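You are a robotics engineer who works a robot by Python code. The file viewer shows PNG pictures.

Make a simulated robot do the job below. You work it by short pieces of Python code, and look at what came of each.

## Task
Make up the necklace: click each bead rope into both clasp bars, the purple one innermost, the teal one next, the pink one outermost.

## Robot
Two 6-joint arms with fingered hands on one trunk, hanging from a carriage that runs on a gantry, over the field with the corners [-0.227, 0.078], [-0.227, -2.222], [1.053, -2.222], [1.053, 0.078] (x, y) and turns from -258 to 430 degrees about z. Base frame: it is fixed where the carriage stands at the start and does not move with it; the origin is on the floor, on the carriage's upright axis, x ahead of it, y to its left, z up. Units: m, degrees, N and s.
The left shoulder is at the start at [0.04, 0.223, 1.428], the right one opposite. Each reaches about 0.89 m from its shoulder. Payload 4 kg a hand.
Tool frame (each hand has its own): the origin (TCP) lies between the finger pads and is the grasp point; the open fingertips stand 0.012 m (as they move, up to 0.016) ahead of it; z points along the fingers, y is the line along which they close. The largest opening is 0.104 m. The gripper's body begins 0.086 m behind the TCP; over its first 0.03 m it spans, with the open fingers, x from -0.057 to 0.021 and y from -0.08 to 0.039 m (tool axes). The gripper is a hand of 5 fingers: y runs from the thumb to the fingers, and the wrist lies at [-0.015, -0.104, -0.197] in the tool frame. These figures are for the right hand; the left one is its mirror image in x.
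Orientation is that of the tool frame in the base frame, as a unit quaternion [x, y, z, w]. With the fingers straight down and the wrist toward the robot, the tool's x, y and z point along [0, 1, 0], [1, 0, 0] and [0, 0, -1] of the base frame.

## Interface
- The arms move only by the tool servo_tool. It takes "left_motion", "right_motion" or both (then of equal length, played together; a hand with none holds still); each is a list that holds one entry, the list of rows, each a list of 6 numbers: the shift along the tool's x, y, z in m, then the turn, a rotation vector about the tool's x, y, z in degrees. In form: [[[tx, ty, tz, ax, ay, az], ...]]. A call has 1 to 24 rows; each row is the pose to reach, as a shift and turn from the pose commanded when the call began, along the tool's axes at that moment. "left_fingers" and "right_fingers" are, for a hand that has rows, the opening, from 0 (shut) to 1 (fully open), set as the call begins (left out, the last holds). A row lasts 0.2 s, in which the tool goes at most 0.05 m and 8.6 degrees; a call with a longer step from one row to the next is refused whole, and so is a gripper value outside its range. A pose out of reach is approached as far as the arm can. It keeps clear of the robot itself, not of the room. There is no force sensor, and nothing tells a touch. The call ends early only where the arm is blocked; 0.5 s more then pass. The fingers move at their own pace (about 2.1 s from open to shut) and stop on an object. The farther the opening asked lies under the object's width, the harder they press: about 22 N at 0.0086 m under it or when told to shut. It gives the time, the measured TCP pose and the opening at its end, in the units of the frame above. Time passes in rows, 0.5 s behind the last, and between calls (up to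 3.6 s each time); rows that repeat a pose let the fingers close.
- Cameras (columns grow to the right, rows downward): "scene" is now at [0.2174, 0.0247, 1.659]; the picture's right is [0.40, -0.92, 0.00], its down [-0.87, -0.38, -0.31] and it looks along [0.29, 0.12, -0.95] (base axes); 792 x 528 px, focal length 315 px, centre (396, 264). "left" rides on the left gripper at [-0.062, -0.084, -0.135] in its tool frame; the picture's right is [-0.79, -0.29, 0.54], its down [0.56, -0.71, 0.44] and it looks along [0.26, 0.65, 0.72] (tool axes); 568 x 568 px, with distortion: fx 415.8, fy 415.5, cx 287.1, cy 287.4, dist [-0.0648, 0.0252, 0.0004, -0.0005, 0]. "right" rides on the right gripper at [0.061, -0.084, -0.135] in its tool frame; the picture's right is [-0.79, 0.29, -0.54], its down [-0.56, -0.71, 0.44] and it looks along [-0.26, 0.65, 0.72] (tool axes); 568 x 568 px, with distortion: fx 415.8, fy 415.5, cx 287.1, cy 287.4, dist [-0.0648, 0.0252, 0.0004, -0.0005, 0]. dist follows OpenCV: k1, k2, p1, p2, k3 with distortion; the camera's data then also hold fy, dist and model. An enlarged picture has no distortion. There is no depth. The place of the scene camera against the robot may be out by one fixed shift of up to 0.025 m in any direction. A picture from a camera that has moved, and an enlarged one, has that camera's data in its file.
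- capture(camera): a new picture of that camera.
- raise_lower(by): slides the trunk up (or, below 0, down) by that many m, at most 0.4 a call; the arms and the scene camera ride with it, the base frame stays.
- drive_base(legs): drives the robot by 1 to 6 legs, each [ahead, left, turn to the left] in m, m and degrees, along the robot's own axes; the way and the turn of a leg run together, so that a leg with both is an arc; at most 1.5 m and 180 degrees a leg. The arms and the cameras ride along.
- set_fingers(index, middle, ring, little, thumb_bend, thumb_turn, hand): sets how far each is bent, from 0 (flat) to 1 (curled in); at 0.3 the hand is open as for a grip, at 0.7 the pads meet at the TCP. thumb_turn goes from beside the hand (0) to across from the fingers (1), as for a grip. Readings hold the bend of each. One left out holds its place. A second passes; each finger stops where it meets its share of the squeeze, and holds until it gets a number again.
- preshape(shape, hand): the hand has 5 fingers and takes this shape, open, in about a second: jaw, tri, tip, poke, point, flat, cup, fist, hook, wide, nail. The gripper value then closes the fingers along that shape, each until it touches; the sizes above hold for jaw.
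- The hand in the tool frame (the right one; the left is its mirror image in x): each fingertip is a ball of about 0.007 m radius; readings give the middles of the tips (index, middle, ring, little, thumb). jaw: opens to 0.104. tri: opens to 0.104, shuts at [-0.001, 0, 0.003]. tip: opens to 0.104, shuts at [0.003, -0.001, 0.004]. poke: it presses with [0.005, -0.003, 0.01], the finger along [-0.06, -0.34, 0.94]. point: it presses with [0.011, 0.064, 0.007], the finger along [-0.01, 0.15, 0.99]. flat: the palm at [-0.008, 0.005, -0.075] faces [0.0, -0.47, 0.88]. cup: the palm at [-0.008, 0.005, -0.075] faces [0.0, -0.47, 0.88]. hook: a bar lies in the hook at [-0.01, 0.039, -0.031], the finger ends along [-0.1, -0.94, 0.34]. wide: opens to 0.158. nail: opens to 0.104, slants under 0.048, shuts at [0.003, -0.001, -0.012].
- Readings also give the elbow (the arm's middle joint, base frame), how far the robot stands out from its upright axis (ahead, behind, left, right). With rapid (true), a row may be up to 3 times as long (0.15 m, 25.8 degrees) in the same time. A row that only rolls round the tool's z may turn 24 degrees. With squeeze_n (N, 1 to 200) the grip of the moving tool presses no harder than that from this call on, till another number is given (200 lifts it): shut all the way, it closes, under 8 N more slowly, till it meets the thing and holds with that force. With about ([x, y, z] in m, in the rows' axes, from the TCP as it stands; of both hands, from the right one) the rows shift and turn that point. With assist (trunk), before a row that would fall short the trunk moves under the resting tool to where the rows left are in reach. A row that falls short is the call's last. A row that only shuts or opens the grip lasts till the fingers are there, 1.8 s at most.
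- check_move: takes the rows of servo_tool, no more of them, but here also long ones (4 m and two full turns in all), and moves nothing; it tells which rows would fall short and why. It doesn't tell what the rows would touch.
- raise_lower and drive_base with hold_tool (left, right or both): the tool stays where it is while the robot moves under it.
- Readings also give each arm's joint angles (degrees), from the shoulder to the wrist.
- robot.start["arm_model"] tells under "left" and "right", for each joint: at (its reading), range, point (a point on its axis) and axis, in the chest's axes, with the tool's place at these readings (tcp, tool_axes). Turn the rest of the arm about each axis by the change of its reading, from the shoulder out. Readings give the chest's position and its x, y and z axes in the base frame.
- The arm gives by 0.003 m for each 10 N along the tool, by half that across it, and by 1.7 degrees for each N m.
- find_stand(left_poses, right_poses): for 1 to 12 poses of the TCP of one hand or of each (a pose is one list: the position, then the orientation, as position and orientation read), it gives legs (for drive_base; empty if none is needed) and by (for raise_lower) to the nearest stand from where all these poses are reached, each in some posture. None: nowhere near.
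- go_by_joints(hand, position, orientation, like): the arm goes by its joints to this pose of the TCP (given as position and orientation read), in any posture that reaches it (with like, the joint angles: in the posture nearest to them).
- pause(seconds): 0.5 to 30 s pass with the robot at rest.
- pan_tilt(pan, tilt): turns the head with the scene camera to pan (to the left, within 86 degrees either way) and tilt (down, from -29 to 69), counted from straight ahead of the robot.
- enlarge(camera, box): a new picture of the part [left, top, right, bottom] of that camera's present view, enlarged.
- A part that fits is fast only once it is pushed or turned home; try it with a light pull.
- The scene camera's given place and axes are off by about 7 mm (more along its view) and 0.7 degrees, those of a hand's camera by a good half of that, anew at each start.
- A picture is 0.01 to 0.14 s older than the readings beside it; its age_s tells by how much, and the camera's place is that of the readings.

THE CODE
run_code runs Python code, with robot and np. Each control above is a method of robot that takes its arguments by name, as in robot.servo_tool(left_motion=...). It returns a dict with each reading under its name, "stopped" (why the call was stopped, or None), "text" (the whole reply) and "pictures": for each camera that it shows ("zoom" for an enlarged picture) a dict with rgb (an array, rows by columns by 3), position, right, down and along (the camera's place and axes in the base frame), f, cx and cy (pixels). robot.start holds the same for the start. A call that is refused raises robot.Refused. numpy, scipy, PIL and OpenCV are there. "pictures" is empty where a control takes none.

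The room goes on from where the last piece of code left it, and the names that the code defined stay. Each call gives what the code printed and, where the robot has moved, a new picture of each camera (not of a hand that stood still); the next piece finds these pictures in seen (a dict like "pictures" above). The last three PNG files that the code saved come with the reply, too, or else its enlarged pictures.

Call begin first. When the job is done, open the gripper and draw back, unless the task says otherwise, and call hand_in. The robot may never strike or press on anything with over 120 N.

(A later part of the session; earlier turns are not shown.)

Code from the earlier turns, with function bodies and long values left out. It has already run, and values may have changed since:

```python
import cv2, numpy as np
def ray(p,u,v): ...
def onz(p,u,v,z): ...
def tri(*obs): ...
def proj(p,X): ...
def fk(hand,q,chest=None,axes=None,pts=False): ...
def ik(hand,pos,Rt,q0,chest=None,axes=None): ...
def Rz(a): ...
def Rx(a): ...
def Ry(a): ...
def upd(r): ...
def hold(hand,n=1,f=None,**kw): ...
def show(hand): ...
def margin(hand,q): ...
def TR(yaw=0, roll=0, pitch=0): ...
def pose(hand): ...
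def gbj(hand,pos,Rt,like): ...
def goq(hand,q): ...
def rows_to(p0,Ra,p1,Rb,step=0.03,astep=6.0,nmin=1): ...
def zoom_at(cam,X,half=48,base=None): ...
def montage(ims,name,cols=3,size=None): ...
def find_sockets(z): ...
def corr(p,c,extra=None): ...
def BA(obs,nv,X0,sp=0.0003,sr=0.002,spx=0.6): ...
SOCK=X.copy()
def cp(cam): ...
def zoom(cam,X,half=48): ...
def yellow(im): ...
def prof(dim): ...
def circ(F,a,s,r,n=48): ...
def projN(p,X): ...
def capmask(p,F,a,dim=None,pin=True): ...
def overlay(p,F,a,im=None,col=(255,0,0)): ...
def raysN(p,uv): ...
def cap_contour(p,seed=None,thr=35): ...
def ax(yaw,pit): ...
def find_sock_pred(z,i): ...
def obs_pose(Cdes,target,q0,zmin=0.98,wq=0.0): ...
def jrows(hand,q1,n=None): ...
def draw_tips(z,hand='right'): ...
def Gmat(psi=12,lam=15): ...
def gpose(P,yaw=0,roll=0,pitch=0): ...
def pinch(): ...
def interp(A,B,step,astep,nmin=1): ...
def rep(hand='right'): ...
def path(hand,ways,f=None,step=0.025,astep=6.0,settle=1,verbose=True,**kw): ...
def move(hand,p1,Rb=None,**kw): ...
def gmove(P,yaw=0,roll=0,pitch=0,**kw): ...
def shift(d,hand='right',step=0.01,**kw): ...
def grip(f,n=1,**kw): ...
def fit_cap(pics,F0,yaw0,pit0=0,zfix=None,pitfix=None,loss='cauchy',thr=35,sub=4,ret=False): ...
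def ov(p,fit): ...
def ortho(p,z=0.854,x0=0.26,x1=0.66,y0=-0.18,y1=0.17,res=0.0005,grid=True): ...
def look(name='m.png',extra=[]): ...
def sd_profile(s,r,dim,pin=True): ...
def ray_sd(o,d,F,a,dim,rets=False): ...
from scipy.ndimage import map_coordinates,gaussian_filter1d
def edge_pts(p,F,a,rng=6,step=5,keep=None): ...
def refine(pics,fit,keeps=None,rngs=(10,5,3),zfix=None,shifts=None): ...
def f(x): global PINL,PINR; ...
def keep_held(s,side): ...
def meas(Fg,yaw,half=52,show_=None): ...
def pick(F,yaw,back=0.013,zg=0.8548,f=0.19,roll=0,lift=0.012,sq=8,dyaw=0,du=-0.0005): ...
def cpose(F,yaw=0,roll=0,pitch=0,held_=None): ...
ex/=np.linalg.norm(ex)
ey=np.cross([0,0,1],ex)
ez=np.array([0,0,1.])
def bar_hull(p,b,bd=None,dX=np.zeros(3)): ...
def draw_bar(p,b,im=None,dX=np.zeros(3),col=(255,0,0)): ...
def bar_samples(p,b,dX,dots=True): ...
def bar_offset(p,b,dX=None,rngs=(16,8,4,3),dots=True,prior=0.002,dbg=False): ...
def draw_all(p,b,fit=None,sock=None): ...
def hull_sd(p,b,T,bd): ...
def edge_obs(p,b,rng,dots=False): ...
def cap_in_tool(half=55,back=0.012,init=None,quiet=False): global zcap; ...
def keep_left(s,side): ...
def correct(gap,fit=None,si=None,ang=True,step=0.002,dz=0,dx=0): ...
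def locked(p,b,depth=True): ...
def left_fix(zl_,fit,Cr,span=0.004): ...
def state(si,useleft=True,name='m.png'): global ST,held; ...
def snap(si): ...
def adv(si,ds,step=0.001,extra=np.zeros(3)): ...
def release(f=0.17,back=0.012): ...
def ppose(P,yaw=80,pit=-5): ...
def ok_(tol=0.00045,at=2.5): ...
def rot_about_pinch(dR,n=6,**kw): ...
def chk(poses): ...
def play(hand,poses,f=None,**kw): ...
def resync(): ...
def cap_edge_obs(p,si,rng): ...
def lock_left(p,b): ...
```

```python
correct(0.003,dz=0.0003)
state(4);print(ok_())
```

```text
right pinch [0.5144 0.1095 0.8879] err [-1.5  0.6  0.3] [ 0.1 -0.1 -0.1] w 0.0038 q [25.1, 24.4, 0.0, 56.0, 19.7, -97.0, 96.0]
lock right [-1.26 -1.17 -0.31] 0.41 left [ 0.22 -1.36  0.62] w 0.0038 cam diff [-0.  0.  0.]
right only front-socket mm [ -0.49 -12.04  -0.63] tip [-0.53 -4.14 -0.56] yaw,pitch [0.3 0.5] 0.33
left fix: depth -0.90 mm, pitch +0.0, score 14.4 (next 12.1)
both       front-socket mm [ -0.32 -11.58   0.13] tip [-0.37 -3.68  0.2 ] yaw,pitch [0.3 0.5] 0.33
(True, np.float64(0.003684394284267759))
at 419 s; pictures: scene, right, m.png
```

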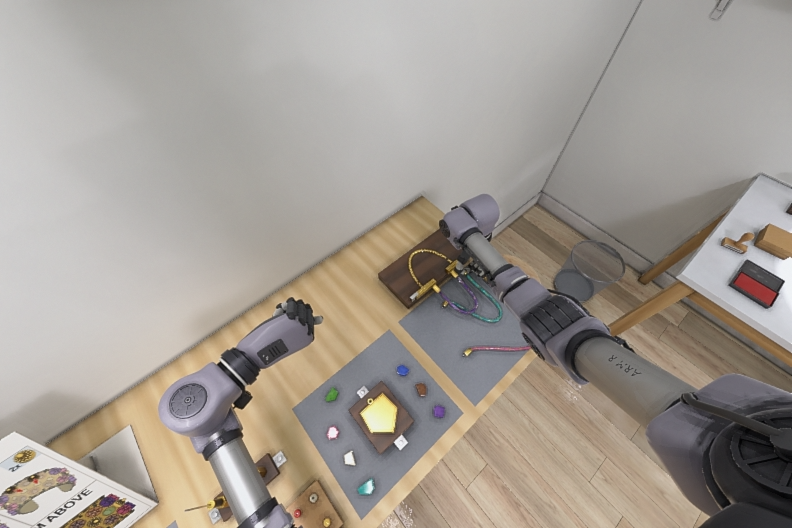

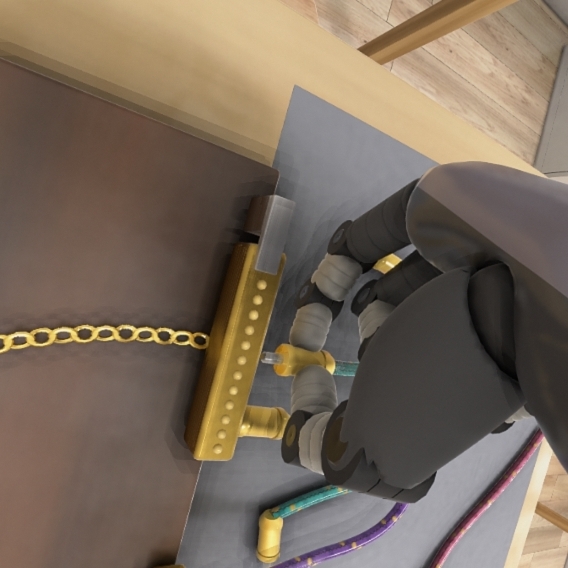

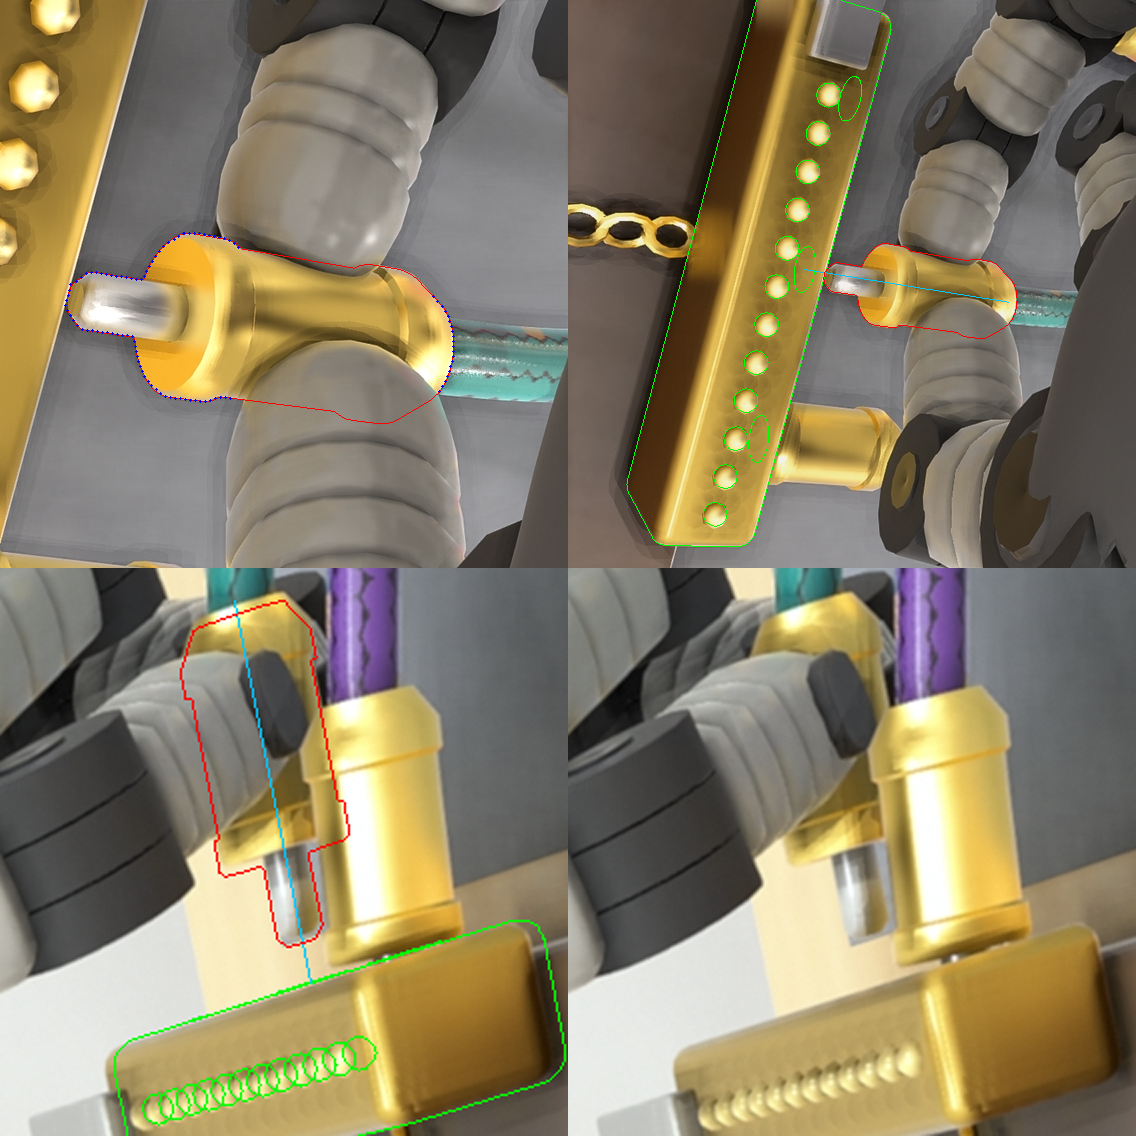

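```python
adv(4,[0.005,0.003,0.003],step=0.0012,extra=ex*0.0003)
```

```text
right pinch [0.5148 0.1155 0.8879] err [-1.4  1.6  0.3] [ 0.1 -0.1 -0.1] w 0.0041 q [26.3, 24.1, 0.0, 54.2, 19.1, -96.4, 95.5]
right pinch [0.5151 0.1162 0.8861] err [-1.1 -0.6 -1.5] [ 0.1  0.1 -0.3] w 0.0035 q [27.2, 23.9, 0.0, 52.8, 18.7, -95.9, 95.1]
right pinch [0.517  0.1182 0.8875] err [ 0.9 -1.6 -0.1] [ 0.1 -0.1 -0.2] w 0.0033 q [28.1, 23.8, 0.0, 51.5, 18.3, -95.5, 94.8]
at 423 s; pictures: scene, right, m.png
```

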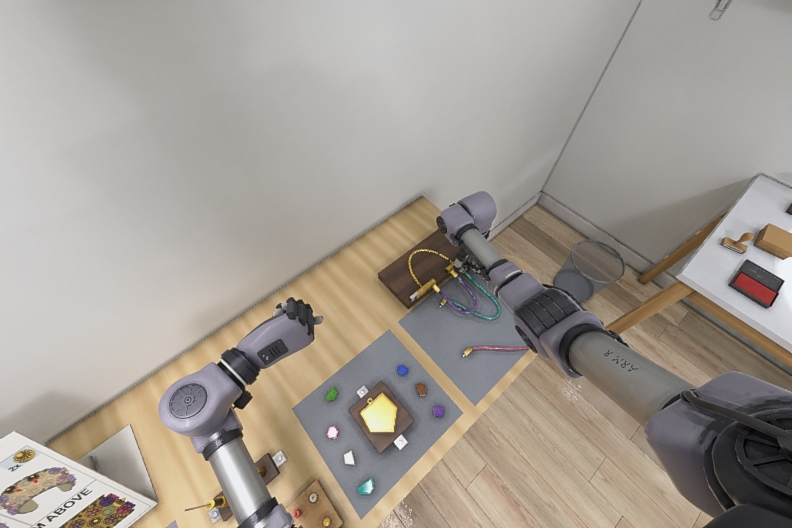

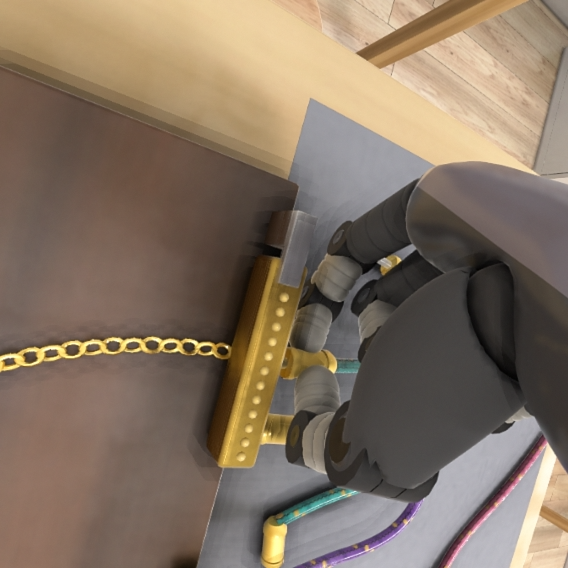

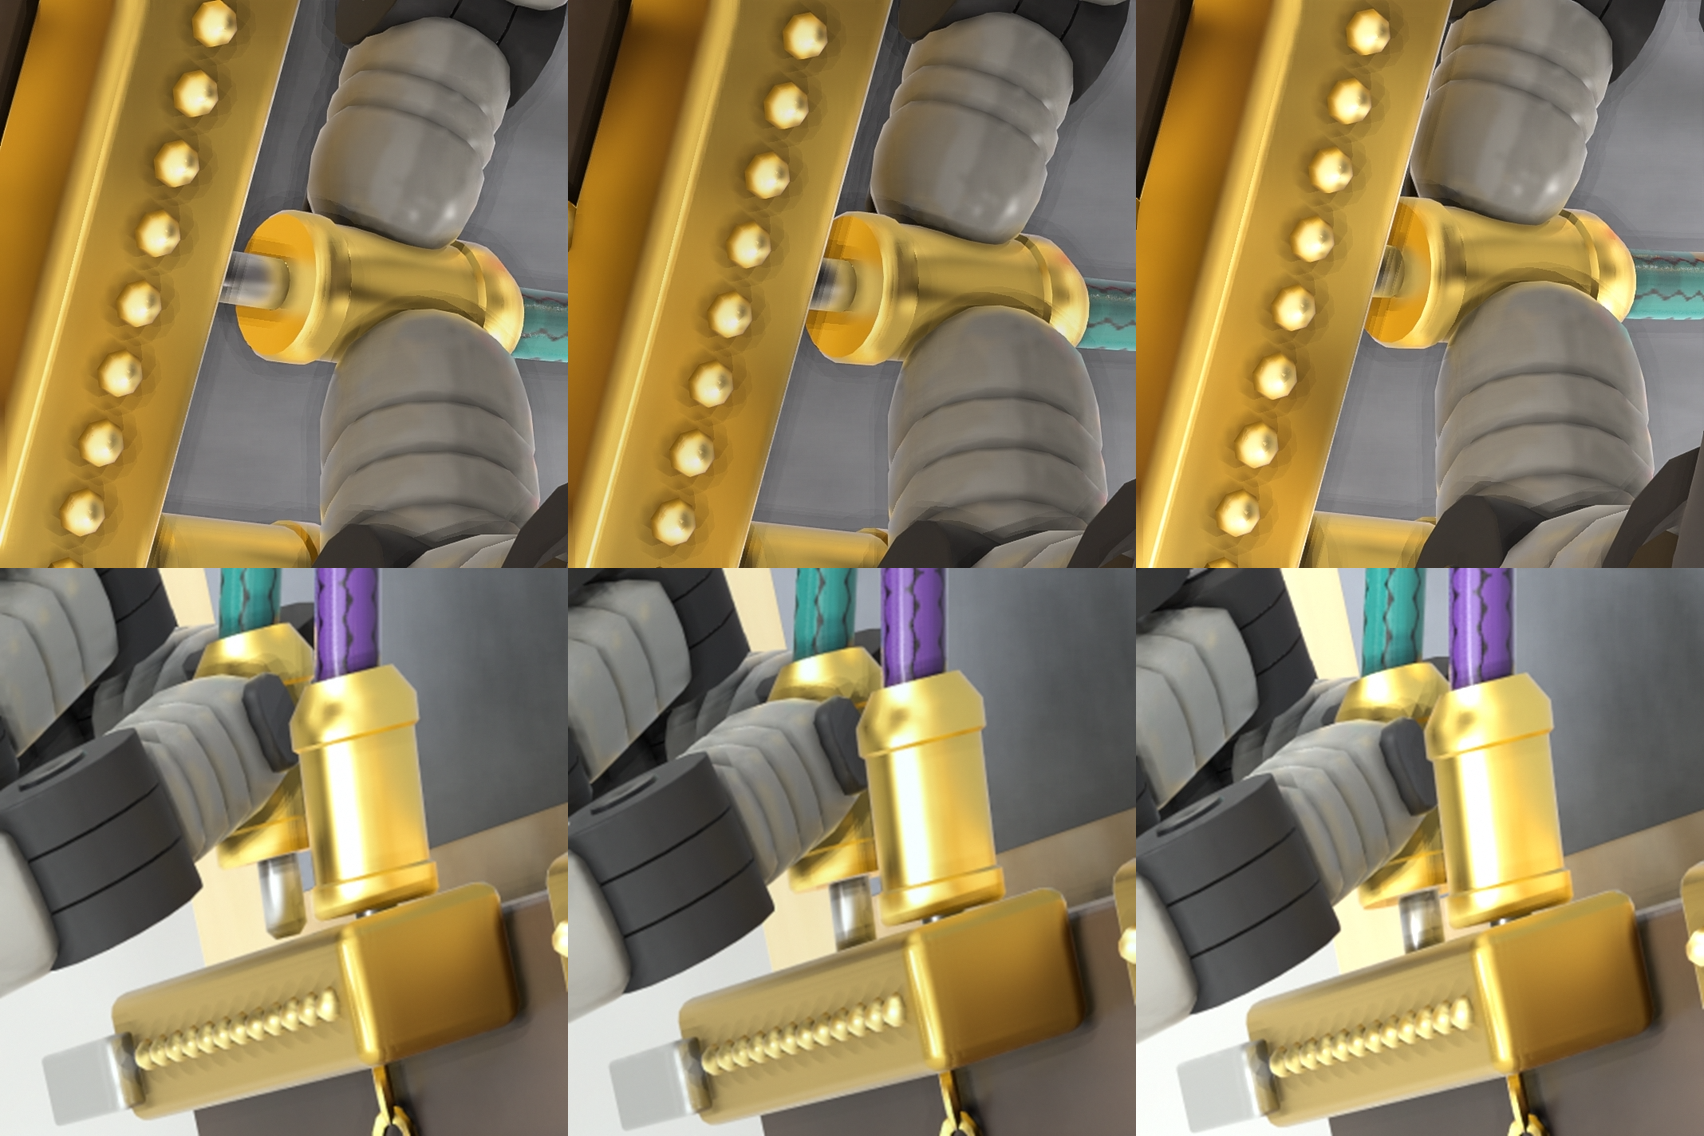

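```python
adv(4,[0.003,0.0025,0.002],step=0.0012)
```

```text
right pinch [0.5168 0.1197 0.8872] err [ 0.6 -3.2 -0.4] [-0.1 -0.  -0.2] w 0.0033 q [28.7, 23.6, 0.0, 50.6, 17.9, -95.3, 94.7]
right pinch [0.517  0.1202 0.8869] err [ 0.7 -5.2 -0.7] [-0.   0.  -0.3] w 0.0033 q [29.0, 23.6, 0.0, 50.1, 17.8, -95.0, 94.5]
right pinch [0.516  0.1217 0.8863] err [-0.3 -5.7 -1.3] [-0.1 -0.  -0.2] w 0.0034 q [29.3, 23.4, 0.0, 49.5, 17.6, -94.9, 94.5]
at 426 s; pictures: scene, m.png
```

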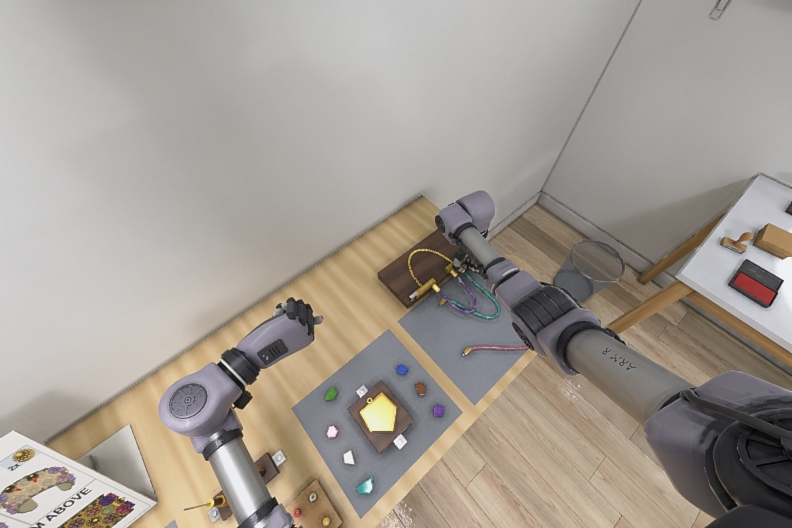

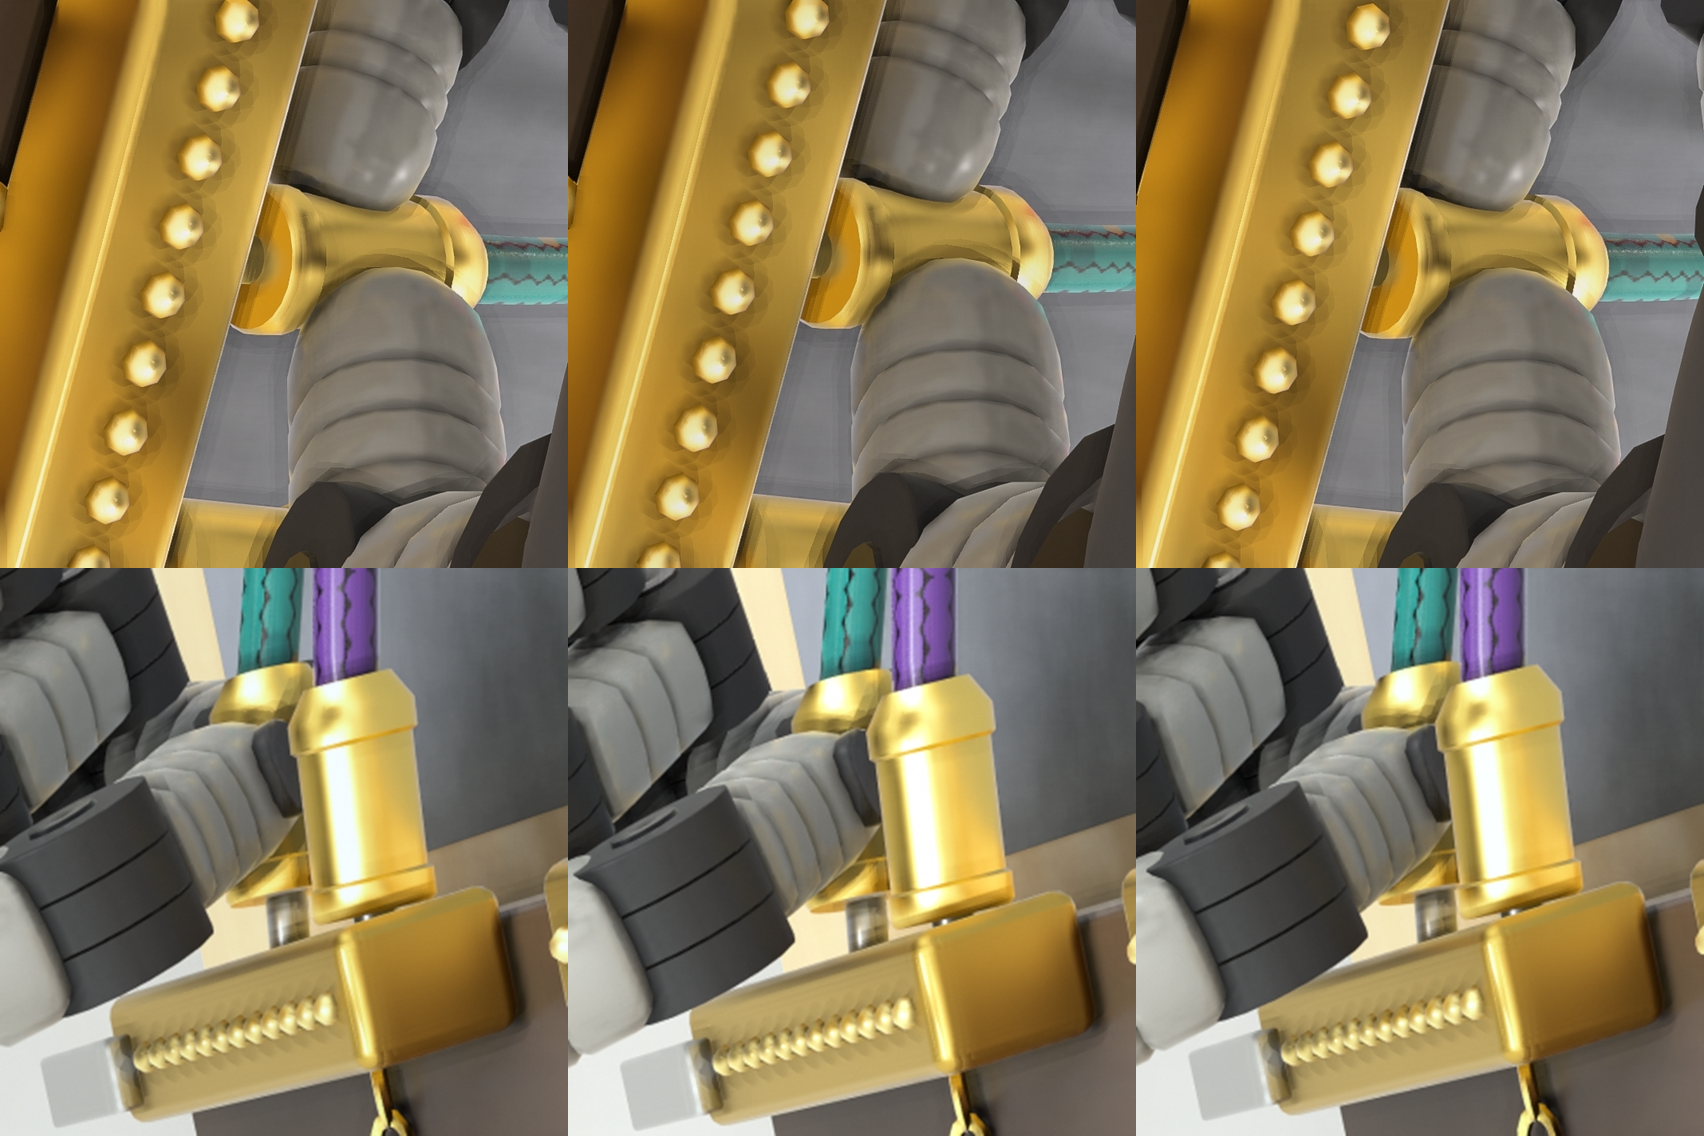

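```python
z1=zoom('right',SOCK[4]-ey*0.015,140);z2=zoom('left',SOCK[4]-ey*0.02+ez*0.01,50)
shift(-ey*0.0045,step=0.0015,settle=2)
z3=zoom('right',SOCK[4]-ey*0.015,140);z4=zoom('left',SOCK[4]-ey*0.02+ez*0.01,50)
montage([z1['rgb'],z2['rgb'],z3['rgb'],z4['rgb']],'n.png',2)
state(4);print(ok_())
```

```text
right pinch [0.5159 0.1213 0.8868] err [-0.3 -1.5 -0.8] [ 0.2 -0.  -0.2] w 0.0037 q [28.7, 23.6, 0.0, 50.5, 17.9, -95.1, 94.6]
lock right [-1.03 -1.63 -0.49] 0.29 left [ 0.3  -0.36  0.86] w 0.0037 cam diff [0. 0. 0.]
right only front-socket mm [ 7.35 11.84 -7.55] tip [ 7.99 19.71 -7.55] yaw,pitch [-4.7 -0. ] 0.95
left fix: depth 3.50 mm, pitch +0.0, score 7.3 (next 6.2)
both       front-socket mm [  6.82  10.35 -10.67] tip [  7.46  18.22 -10.67] yaw,pitch [-4.7 -0. ] 0.95
(np.False_, np.float64(-0.01822305301568571))
at 427 s; pictures: scene, n.png, m.png
```

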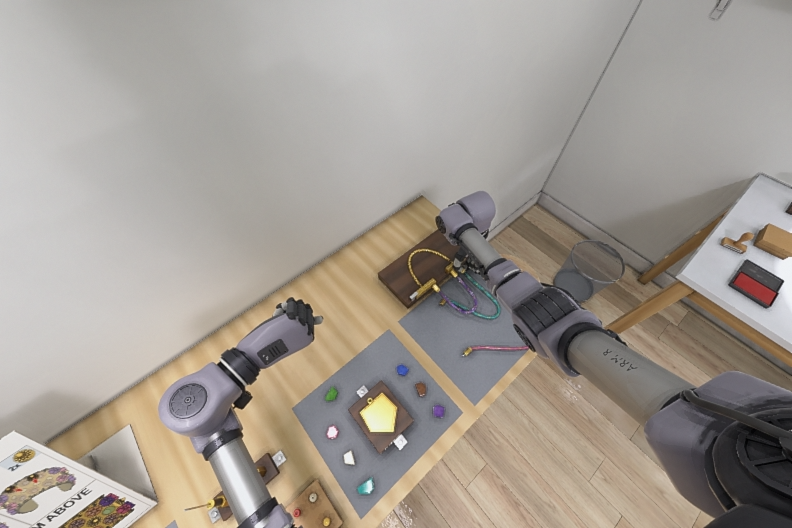

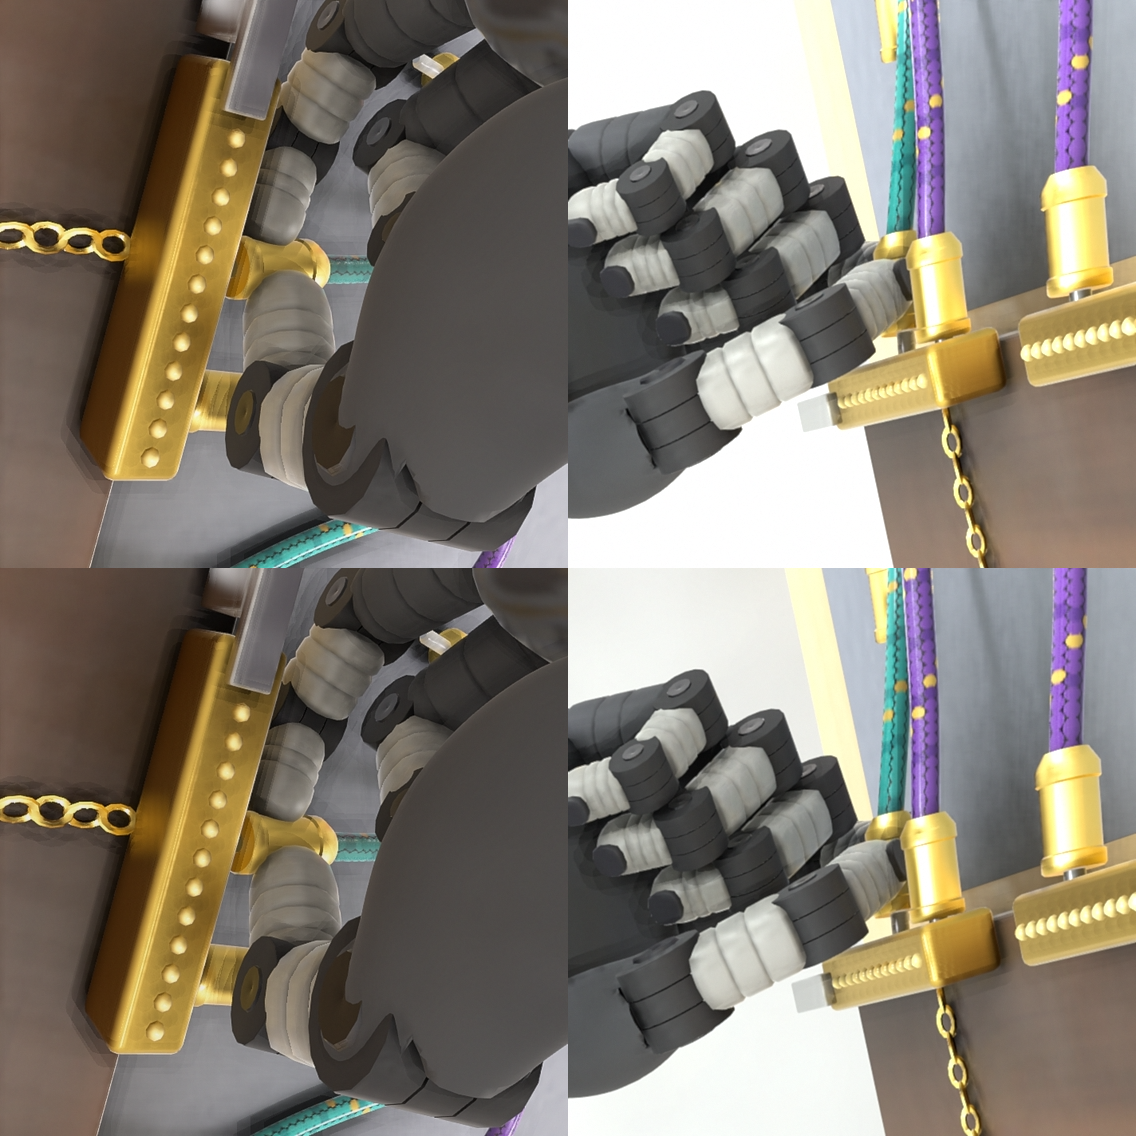

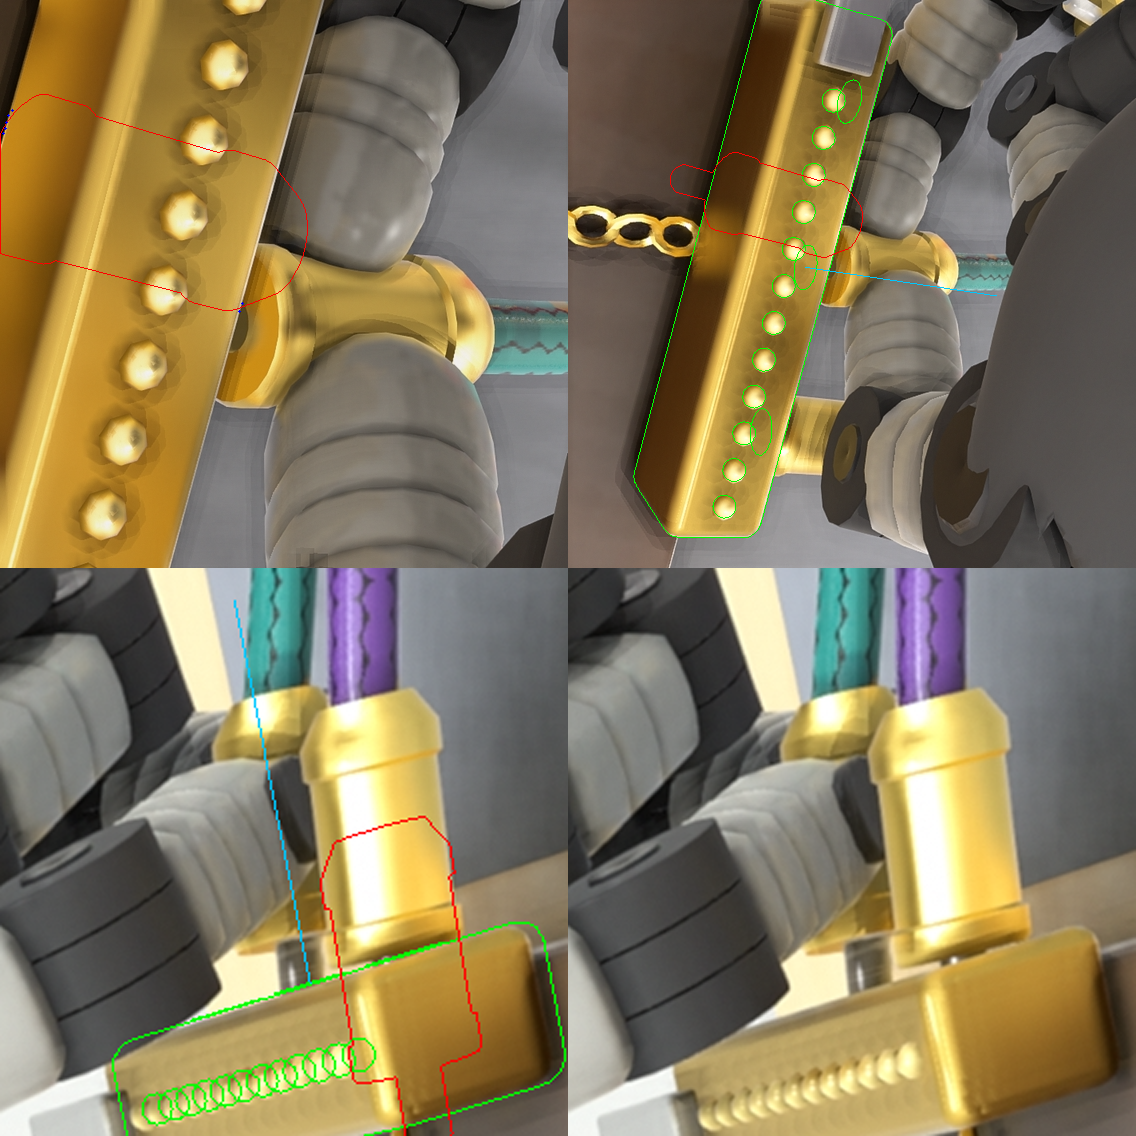

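```python
HUE={'teal':(75,100),'pink':(160,179),'purple':(120,150)}
def rope_off(p,si,s,col,rng=0.008):
    X=SOCK[si]-ey*s;v=X-p['position'];v/=np.linalg.norm(v);n=np.cross(v,ey);n/=np.linalg.norm(n)
    hsv=cv2.cvtColor(p['rgb'],cv2.COLOR_RGB2HSV);lo,hi=HUE[col]
    m=((hsv[...,0]>=lo)&(hsv[...,0]<=hi)&(hsv[...,1]>70)).astype(float)
    t=np.linspace(-rng,rng,161);uv=projN(p,X+t[:,None]*n)
    val=map_coordinates(m,[uv[:,1],uv[:,0]],order=1)>0.5
    if val.sum()<5: return None,n,uv
    tt=t[val];return ((tt.min()+tt.max())/2,tt.max()-tt.min()),n,uv
def skew(si,col,s=0.029,name='m.png',show=True):
    b=si//3
    zr_=locked(zoom('right',SOCK[si]-ey*0.004+ez*0.008,110),b);zl_=lock_left(zoom('left',SOCK[si]-ey*0.014,40),b)
    A=[];B=[];ims=[]
    for p in (zr_,zl_):
        o,n,uv=rope_off(p,si,s,col);I=p['rgb'].copy()
        a_=projN(p,np.array([SOCK[si],SOCK[si]-ey*0.035]))
        cv2.line(I,tuple(a_[0].astype(int)),tuple(a_[1].astype(int)),(255,0,0),1);cv2.line(I,tuple(uv[0].astype(int)),tuple(uv[-1].astype(int)),(0,0,255),1)
        u,v=np.clip(proj(p,SOCK[si]-ey*0.014).astype(int),142,426)
        ims.append(cv2.resize(I[v-142:v+142,u-142:u+142],None,fx=2,fy=2,interpolation=cv2.INTER_CUBIC))
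        if o is not None: A.append([n@ex,n@ez]);B.append(o[0]);print('  off %.2f width %.2f n'%(o[0]*1000,o[1]*1000),np.round([n@ex,n@ez],2))
    d=np.linalg.lstsq(np.array(A),np.array(B),rcond=None)[0] if A else None
    print('rope offset x,z mm',None if d is None else (d*1000).round(2),'angles',None if d is None else np.degrees(d/s).round(1),'locks',(zr_['dX']*1000).round(1),(zl_['dX']*1000).round(1))
    if show: montage(ims,name,2)
    return d,ims
d,_=skew(4,'teal')
```

```text
off 2.05 width 3.10 n [ 0.97 -0.23]
  off -2.45 width 5.50 n [0.33 0.94]
rope offset x,z mm [ 1.38 -3.09] angles [ 2.7 -6.1] locks [-1.  -1.6 -0.5] [ 0.3 -0.4  0.8]
at 427 s; pictures: m.png
```

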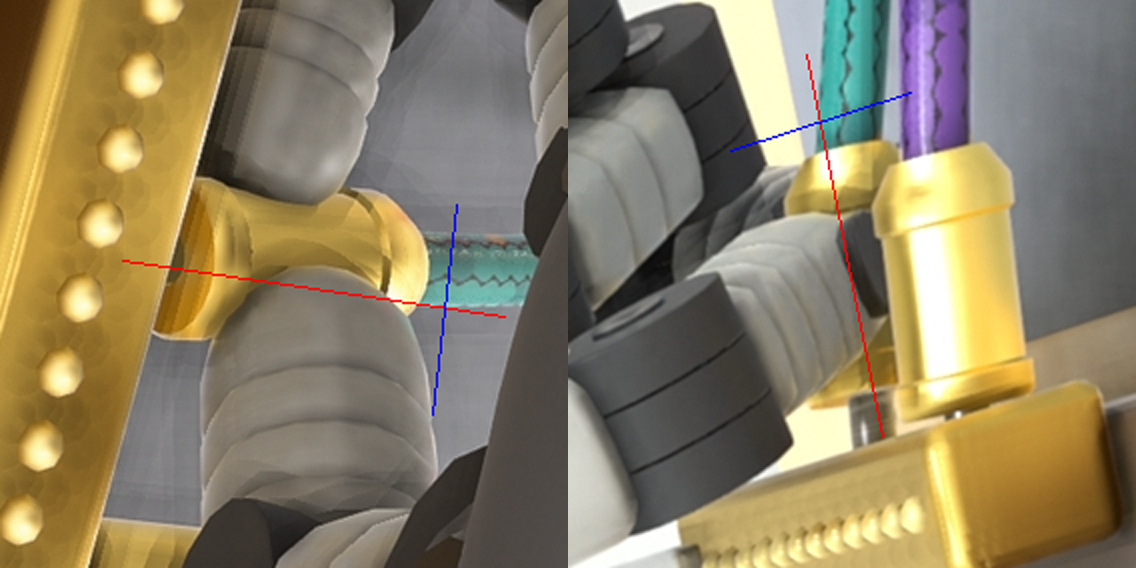

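```python
def rope_off(p,si,s,col,rng=0.008):
    X=SOCK[si]-ey*s;v=X-p['position'];v/=np.linalg.norm(v);n=np.cross(v,ey);n/=np.linalg.norm(n)
    hsv=cv2.cvtColor(cv2.GaussianBlur(p['rgb'],(0,0),1.0),cv2.COLOR_RGB2HSV);lo,hi=HUE[col]
    m=((hsv[...,0]>=lo)&(hsv[...,0]<=hi)&(hsv[...,1]>35)).astype(float)
    t=np.linspace(-rng,rng,161);uv=projN(p,X+t[:,None]*n)
    val=map_coordinates(m,[uv[:,1],uv[:,0]],order=1)>0.5
    if val.sum()<5: return None,n,uv
    tt=t[val];return ((tt.min()+tt.max())/2,tt.max()-tt.min()),n,uv
shift(-ex*0.0013+ez*0.0018-ey*0.001,step=0.001,settle=3)
d,ims=skew(4,'teal',s=0.028)
zl_=lock_left(zoom('left',SOCK[3]-ey*0.004-ex*0.03,36),1);I=zl_['rgb'].copy()
for k in range(6):
    a_=projN(zl_,np.array([SOCK[k],SOCK[k]-ey*0.03]));cv2.line(I,tuple(a_[0].astype(int)),tuple(a_[1].astype(int)),(255,0,0),1)
montage(ims+[I,zoom('left',SOCK[2]-ey*0.006,18)['rgb']],'m.png',2)
```

```text
right pinch [0.5157 0.1195 0.8879] err [ 0.8 -2.3 -1.5] [ 0.2 -0.  -0.2] w 0.0035 q [28.1, 23.6, 0.0, 51.8, 18.1, -95.8, 95.0]
  off -2.80 width 1.40 n [ 0.98 -0.21]
  off -0.75 width 5.70 n [0.33 0.94]
rope offset x,z mm [-2.82  0.21] angles [-5.8  0.4] locks [-1.1 -0.8 -2. ] [ 0.3 -0.4  0.8]
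at 429 s; pictures: scene, m.png
```

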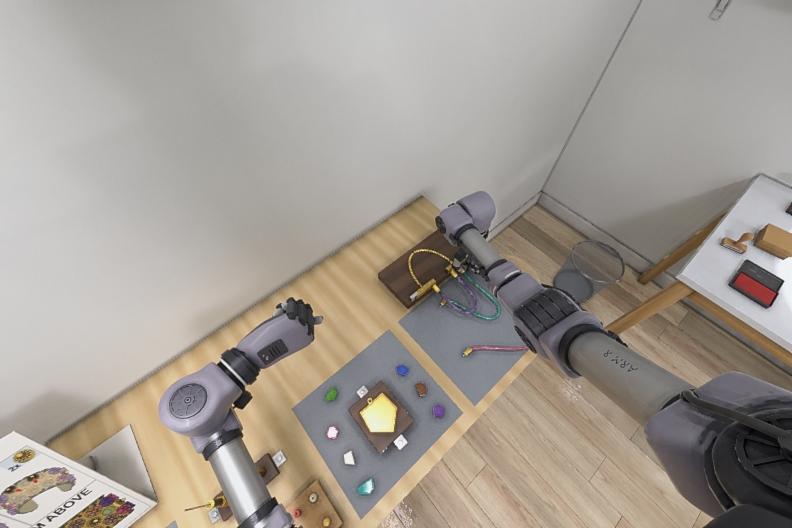

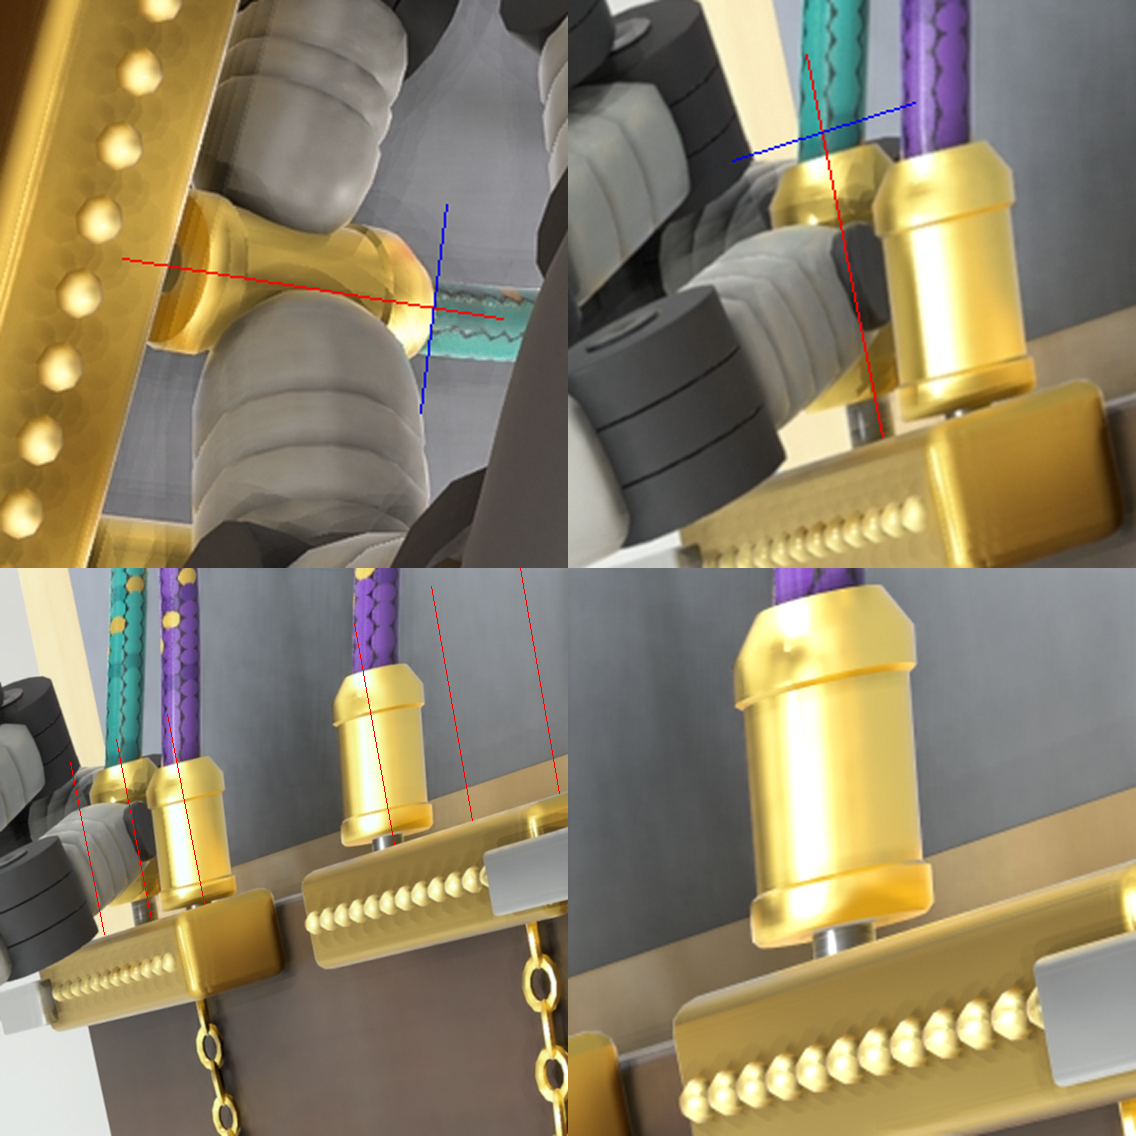

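```python
def push(si,col,ds,extra=np.zeros(3),s=0.029):
    o=[]
    for i,d in enumerate(ds):
        shift(ey*d+(extra if i==0 else 0),step=0.0012,settle=2);_,ims=skew(si,col,s=s,show=False);o.append(ims)
    montage([a[0] for a in o]+[a[1] for a in o],'m.png',len(ds))
push(4,'teal',[0.002,0.002],extra=ez*0.0008)
```

```text
right pinch [0.5146 0.122  0.8877] err [-0.4 -1.9 -2.5] [ 0.   0.  -0.1] w 0.0035 q [28.7, 23.5, 0.0, 51.1, 17.9, -95.7, 94.9]
  off -1.90 width 4.20 n [ 0.98 -0.21]
  off -0.55 width 5.70 n [0.33 0.94]
rope offset x,z mm [-1.92  0.1 ] angles [-3.8  0.2] locks [-1.1 -1.6 -0.4] [ 0.3 -0.4  0.8]
right pinch [0.5158 0.1234 0.8884] err [ 0.8 -2.5 -1.8] [ 0.   0.  -0.1] w 0.004 q [29.2, 23.4, 0.0, 50.5, 17.7, -95.5, 94.7]
  off -1.85 width 4.30 n [ 0.98 -0.21]
  off -0.10 width 5.80 n [0.33 0.94]
rope offset x,z mm [-1.78  0.53] angles [-3.5  1. ] locks [-1.8 -0.9 -1.5] [ 0.3 -0.4  0.8]
at 431 s; pictures: scene, right, m.png
```

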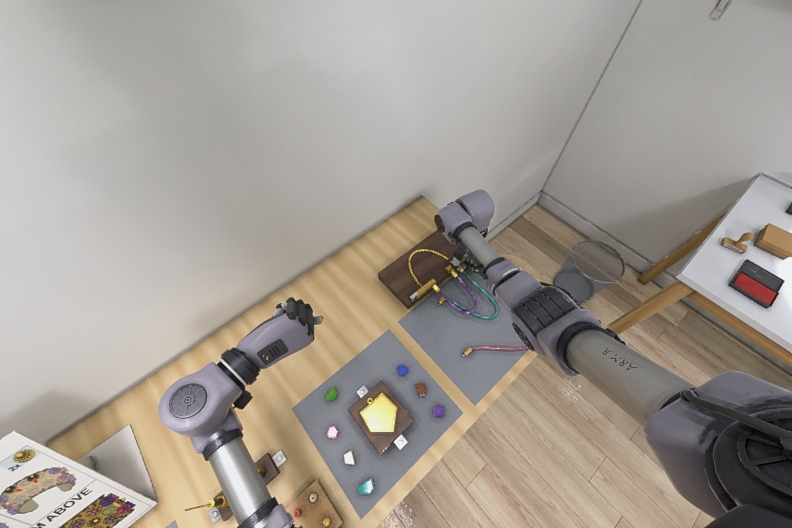

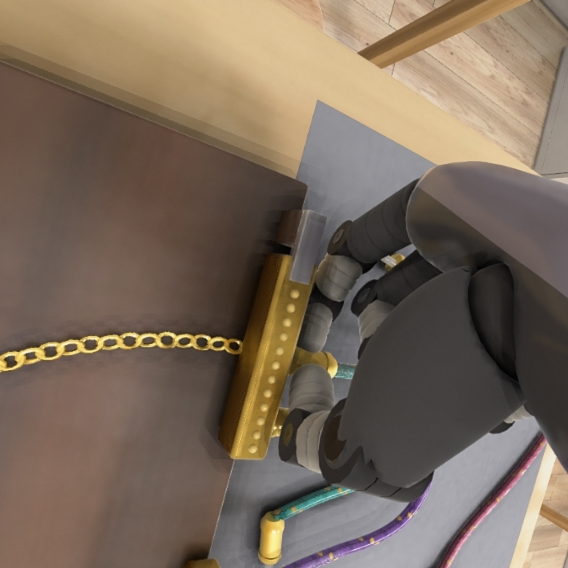

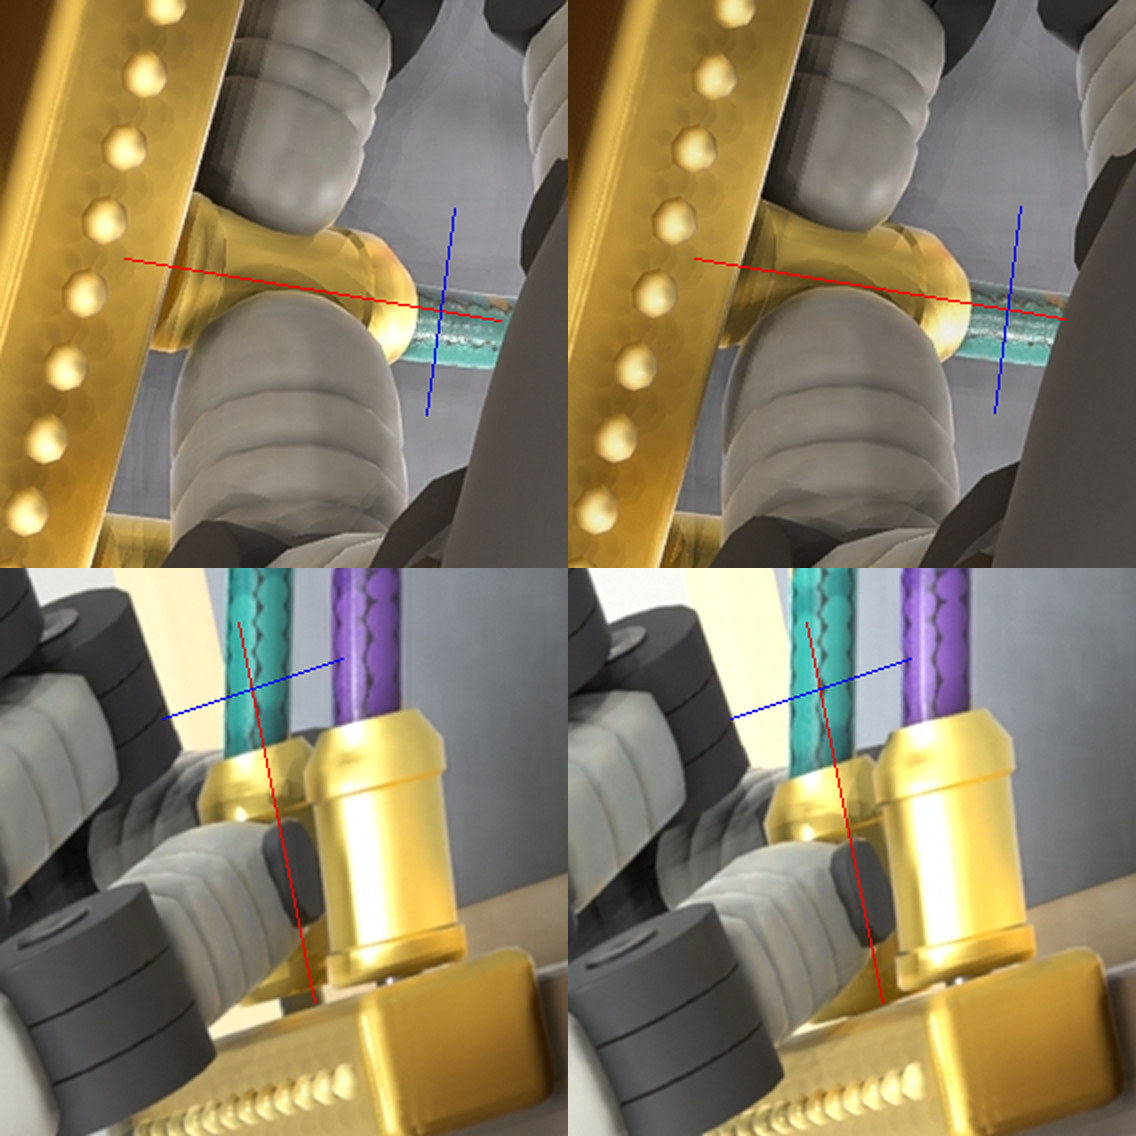

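```python
push(4,'teal',[0.0015,-0.005,-0.0025],extra=ex*0.0004)
```

```text
right pinch [0.5161 0.1238 0.8879] err [ 0.7 -3.6 -2.3] [ 0.   0.  -0.1] w 0.004 q [29.4, 23.3, 0.0, 50.0, 17.6, -95.3, 94.6]
  off -1.05 width 4.10 n [ 0.98 -0.22]
  off -0.65 width 5.70 n [0.33 0.94]
rope offset x,z mm [-1.14 -0.29] angles [-2.2 -0.6] locks [-1.7 -0.9 -1.3] [ 0.3 -0.4  0.8]
right pinch [0.5157 0.123  0.8887] err [ 0.4  0.7 -1.5] [ 0.2 -0.  -0.1] w 0.0041 q [28.7, 23.5, 0.0, 51.2, 18.0, -95.7, 94.8]
  off -1.95 width 4.10 n [ 0.98 -0.21]
  off 0.25 width 5.90 n [0.33 0.94]
rope offset x,z mm [-1.8  0.9] angles [-3.6  1.8] locks [-0.6 -0.1 -1. ] [0. 1. 0.]
right pinch [0.5153 0.1218 0.8904] err [-0.   1.9  0.2] [0.2 0.1 0. ] w 0.0041 q [28.1, 23.6, 0.0, 52.1, 18.3, -96.0, 95.0]
  off -3.25 width 4.50 n [ 0.98 -0.21]
  off 0.35 width 5.90 n [0.33 0.94]
rope offset x,z mm [-3.02  1.44] angles [-6.   2.9] locks [-0.8 -1.7 -0.7] [ 0.2 -1.1  0.4]
at 435 s; pictures: scene, m.png
```

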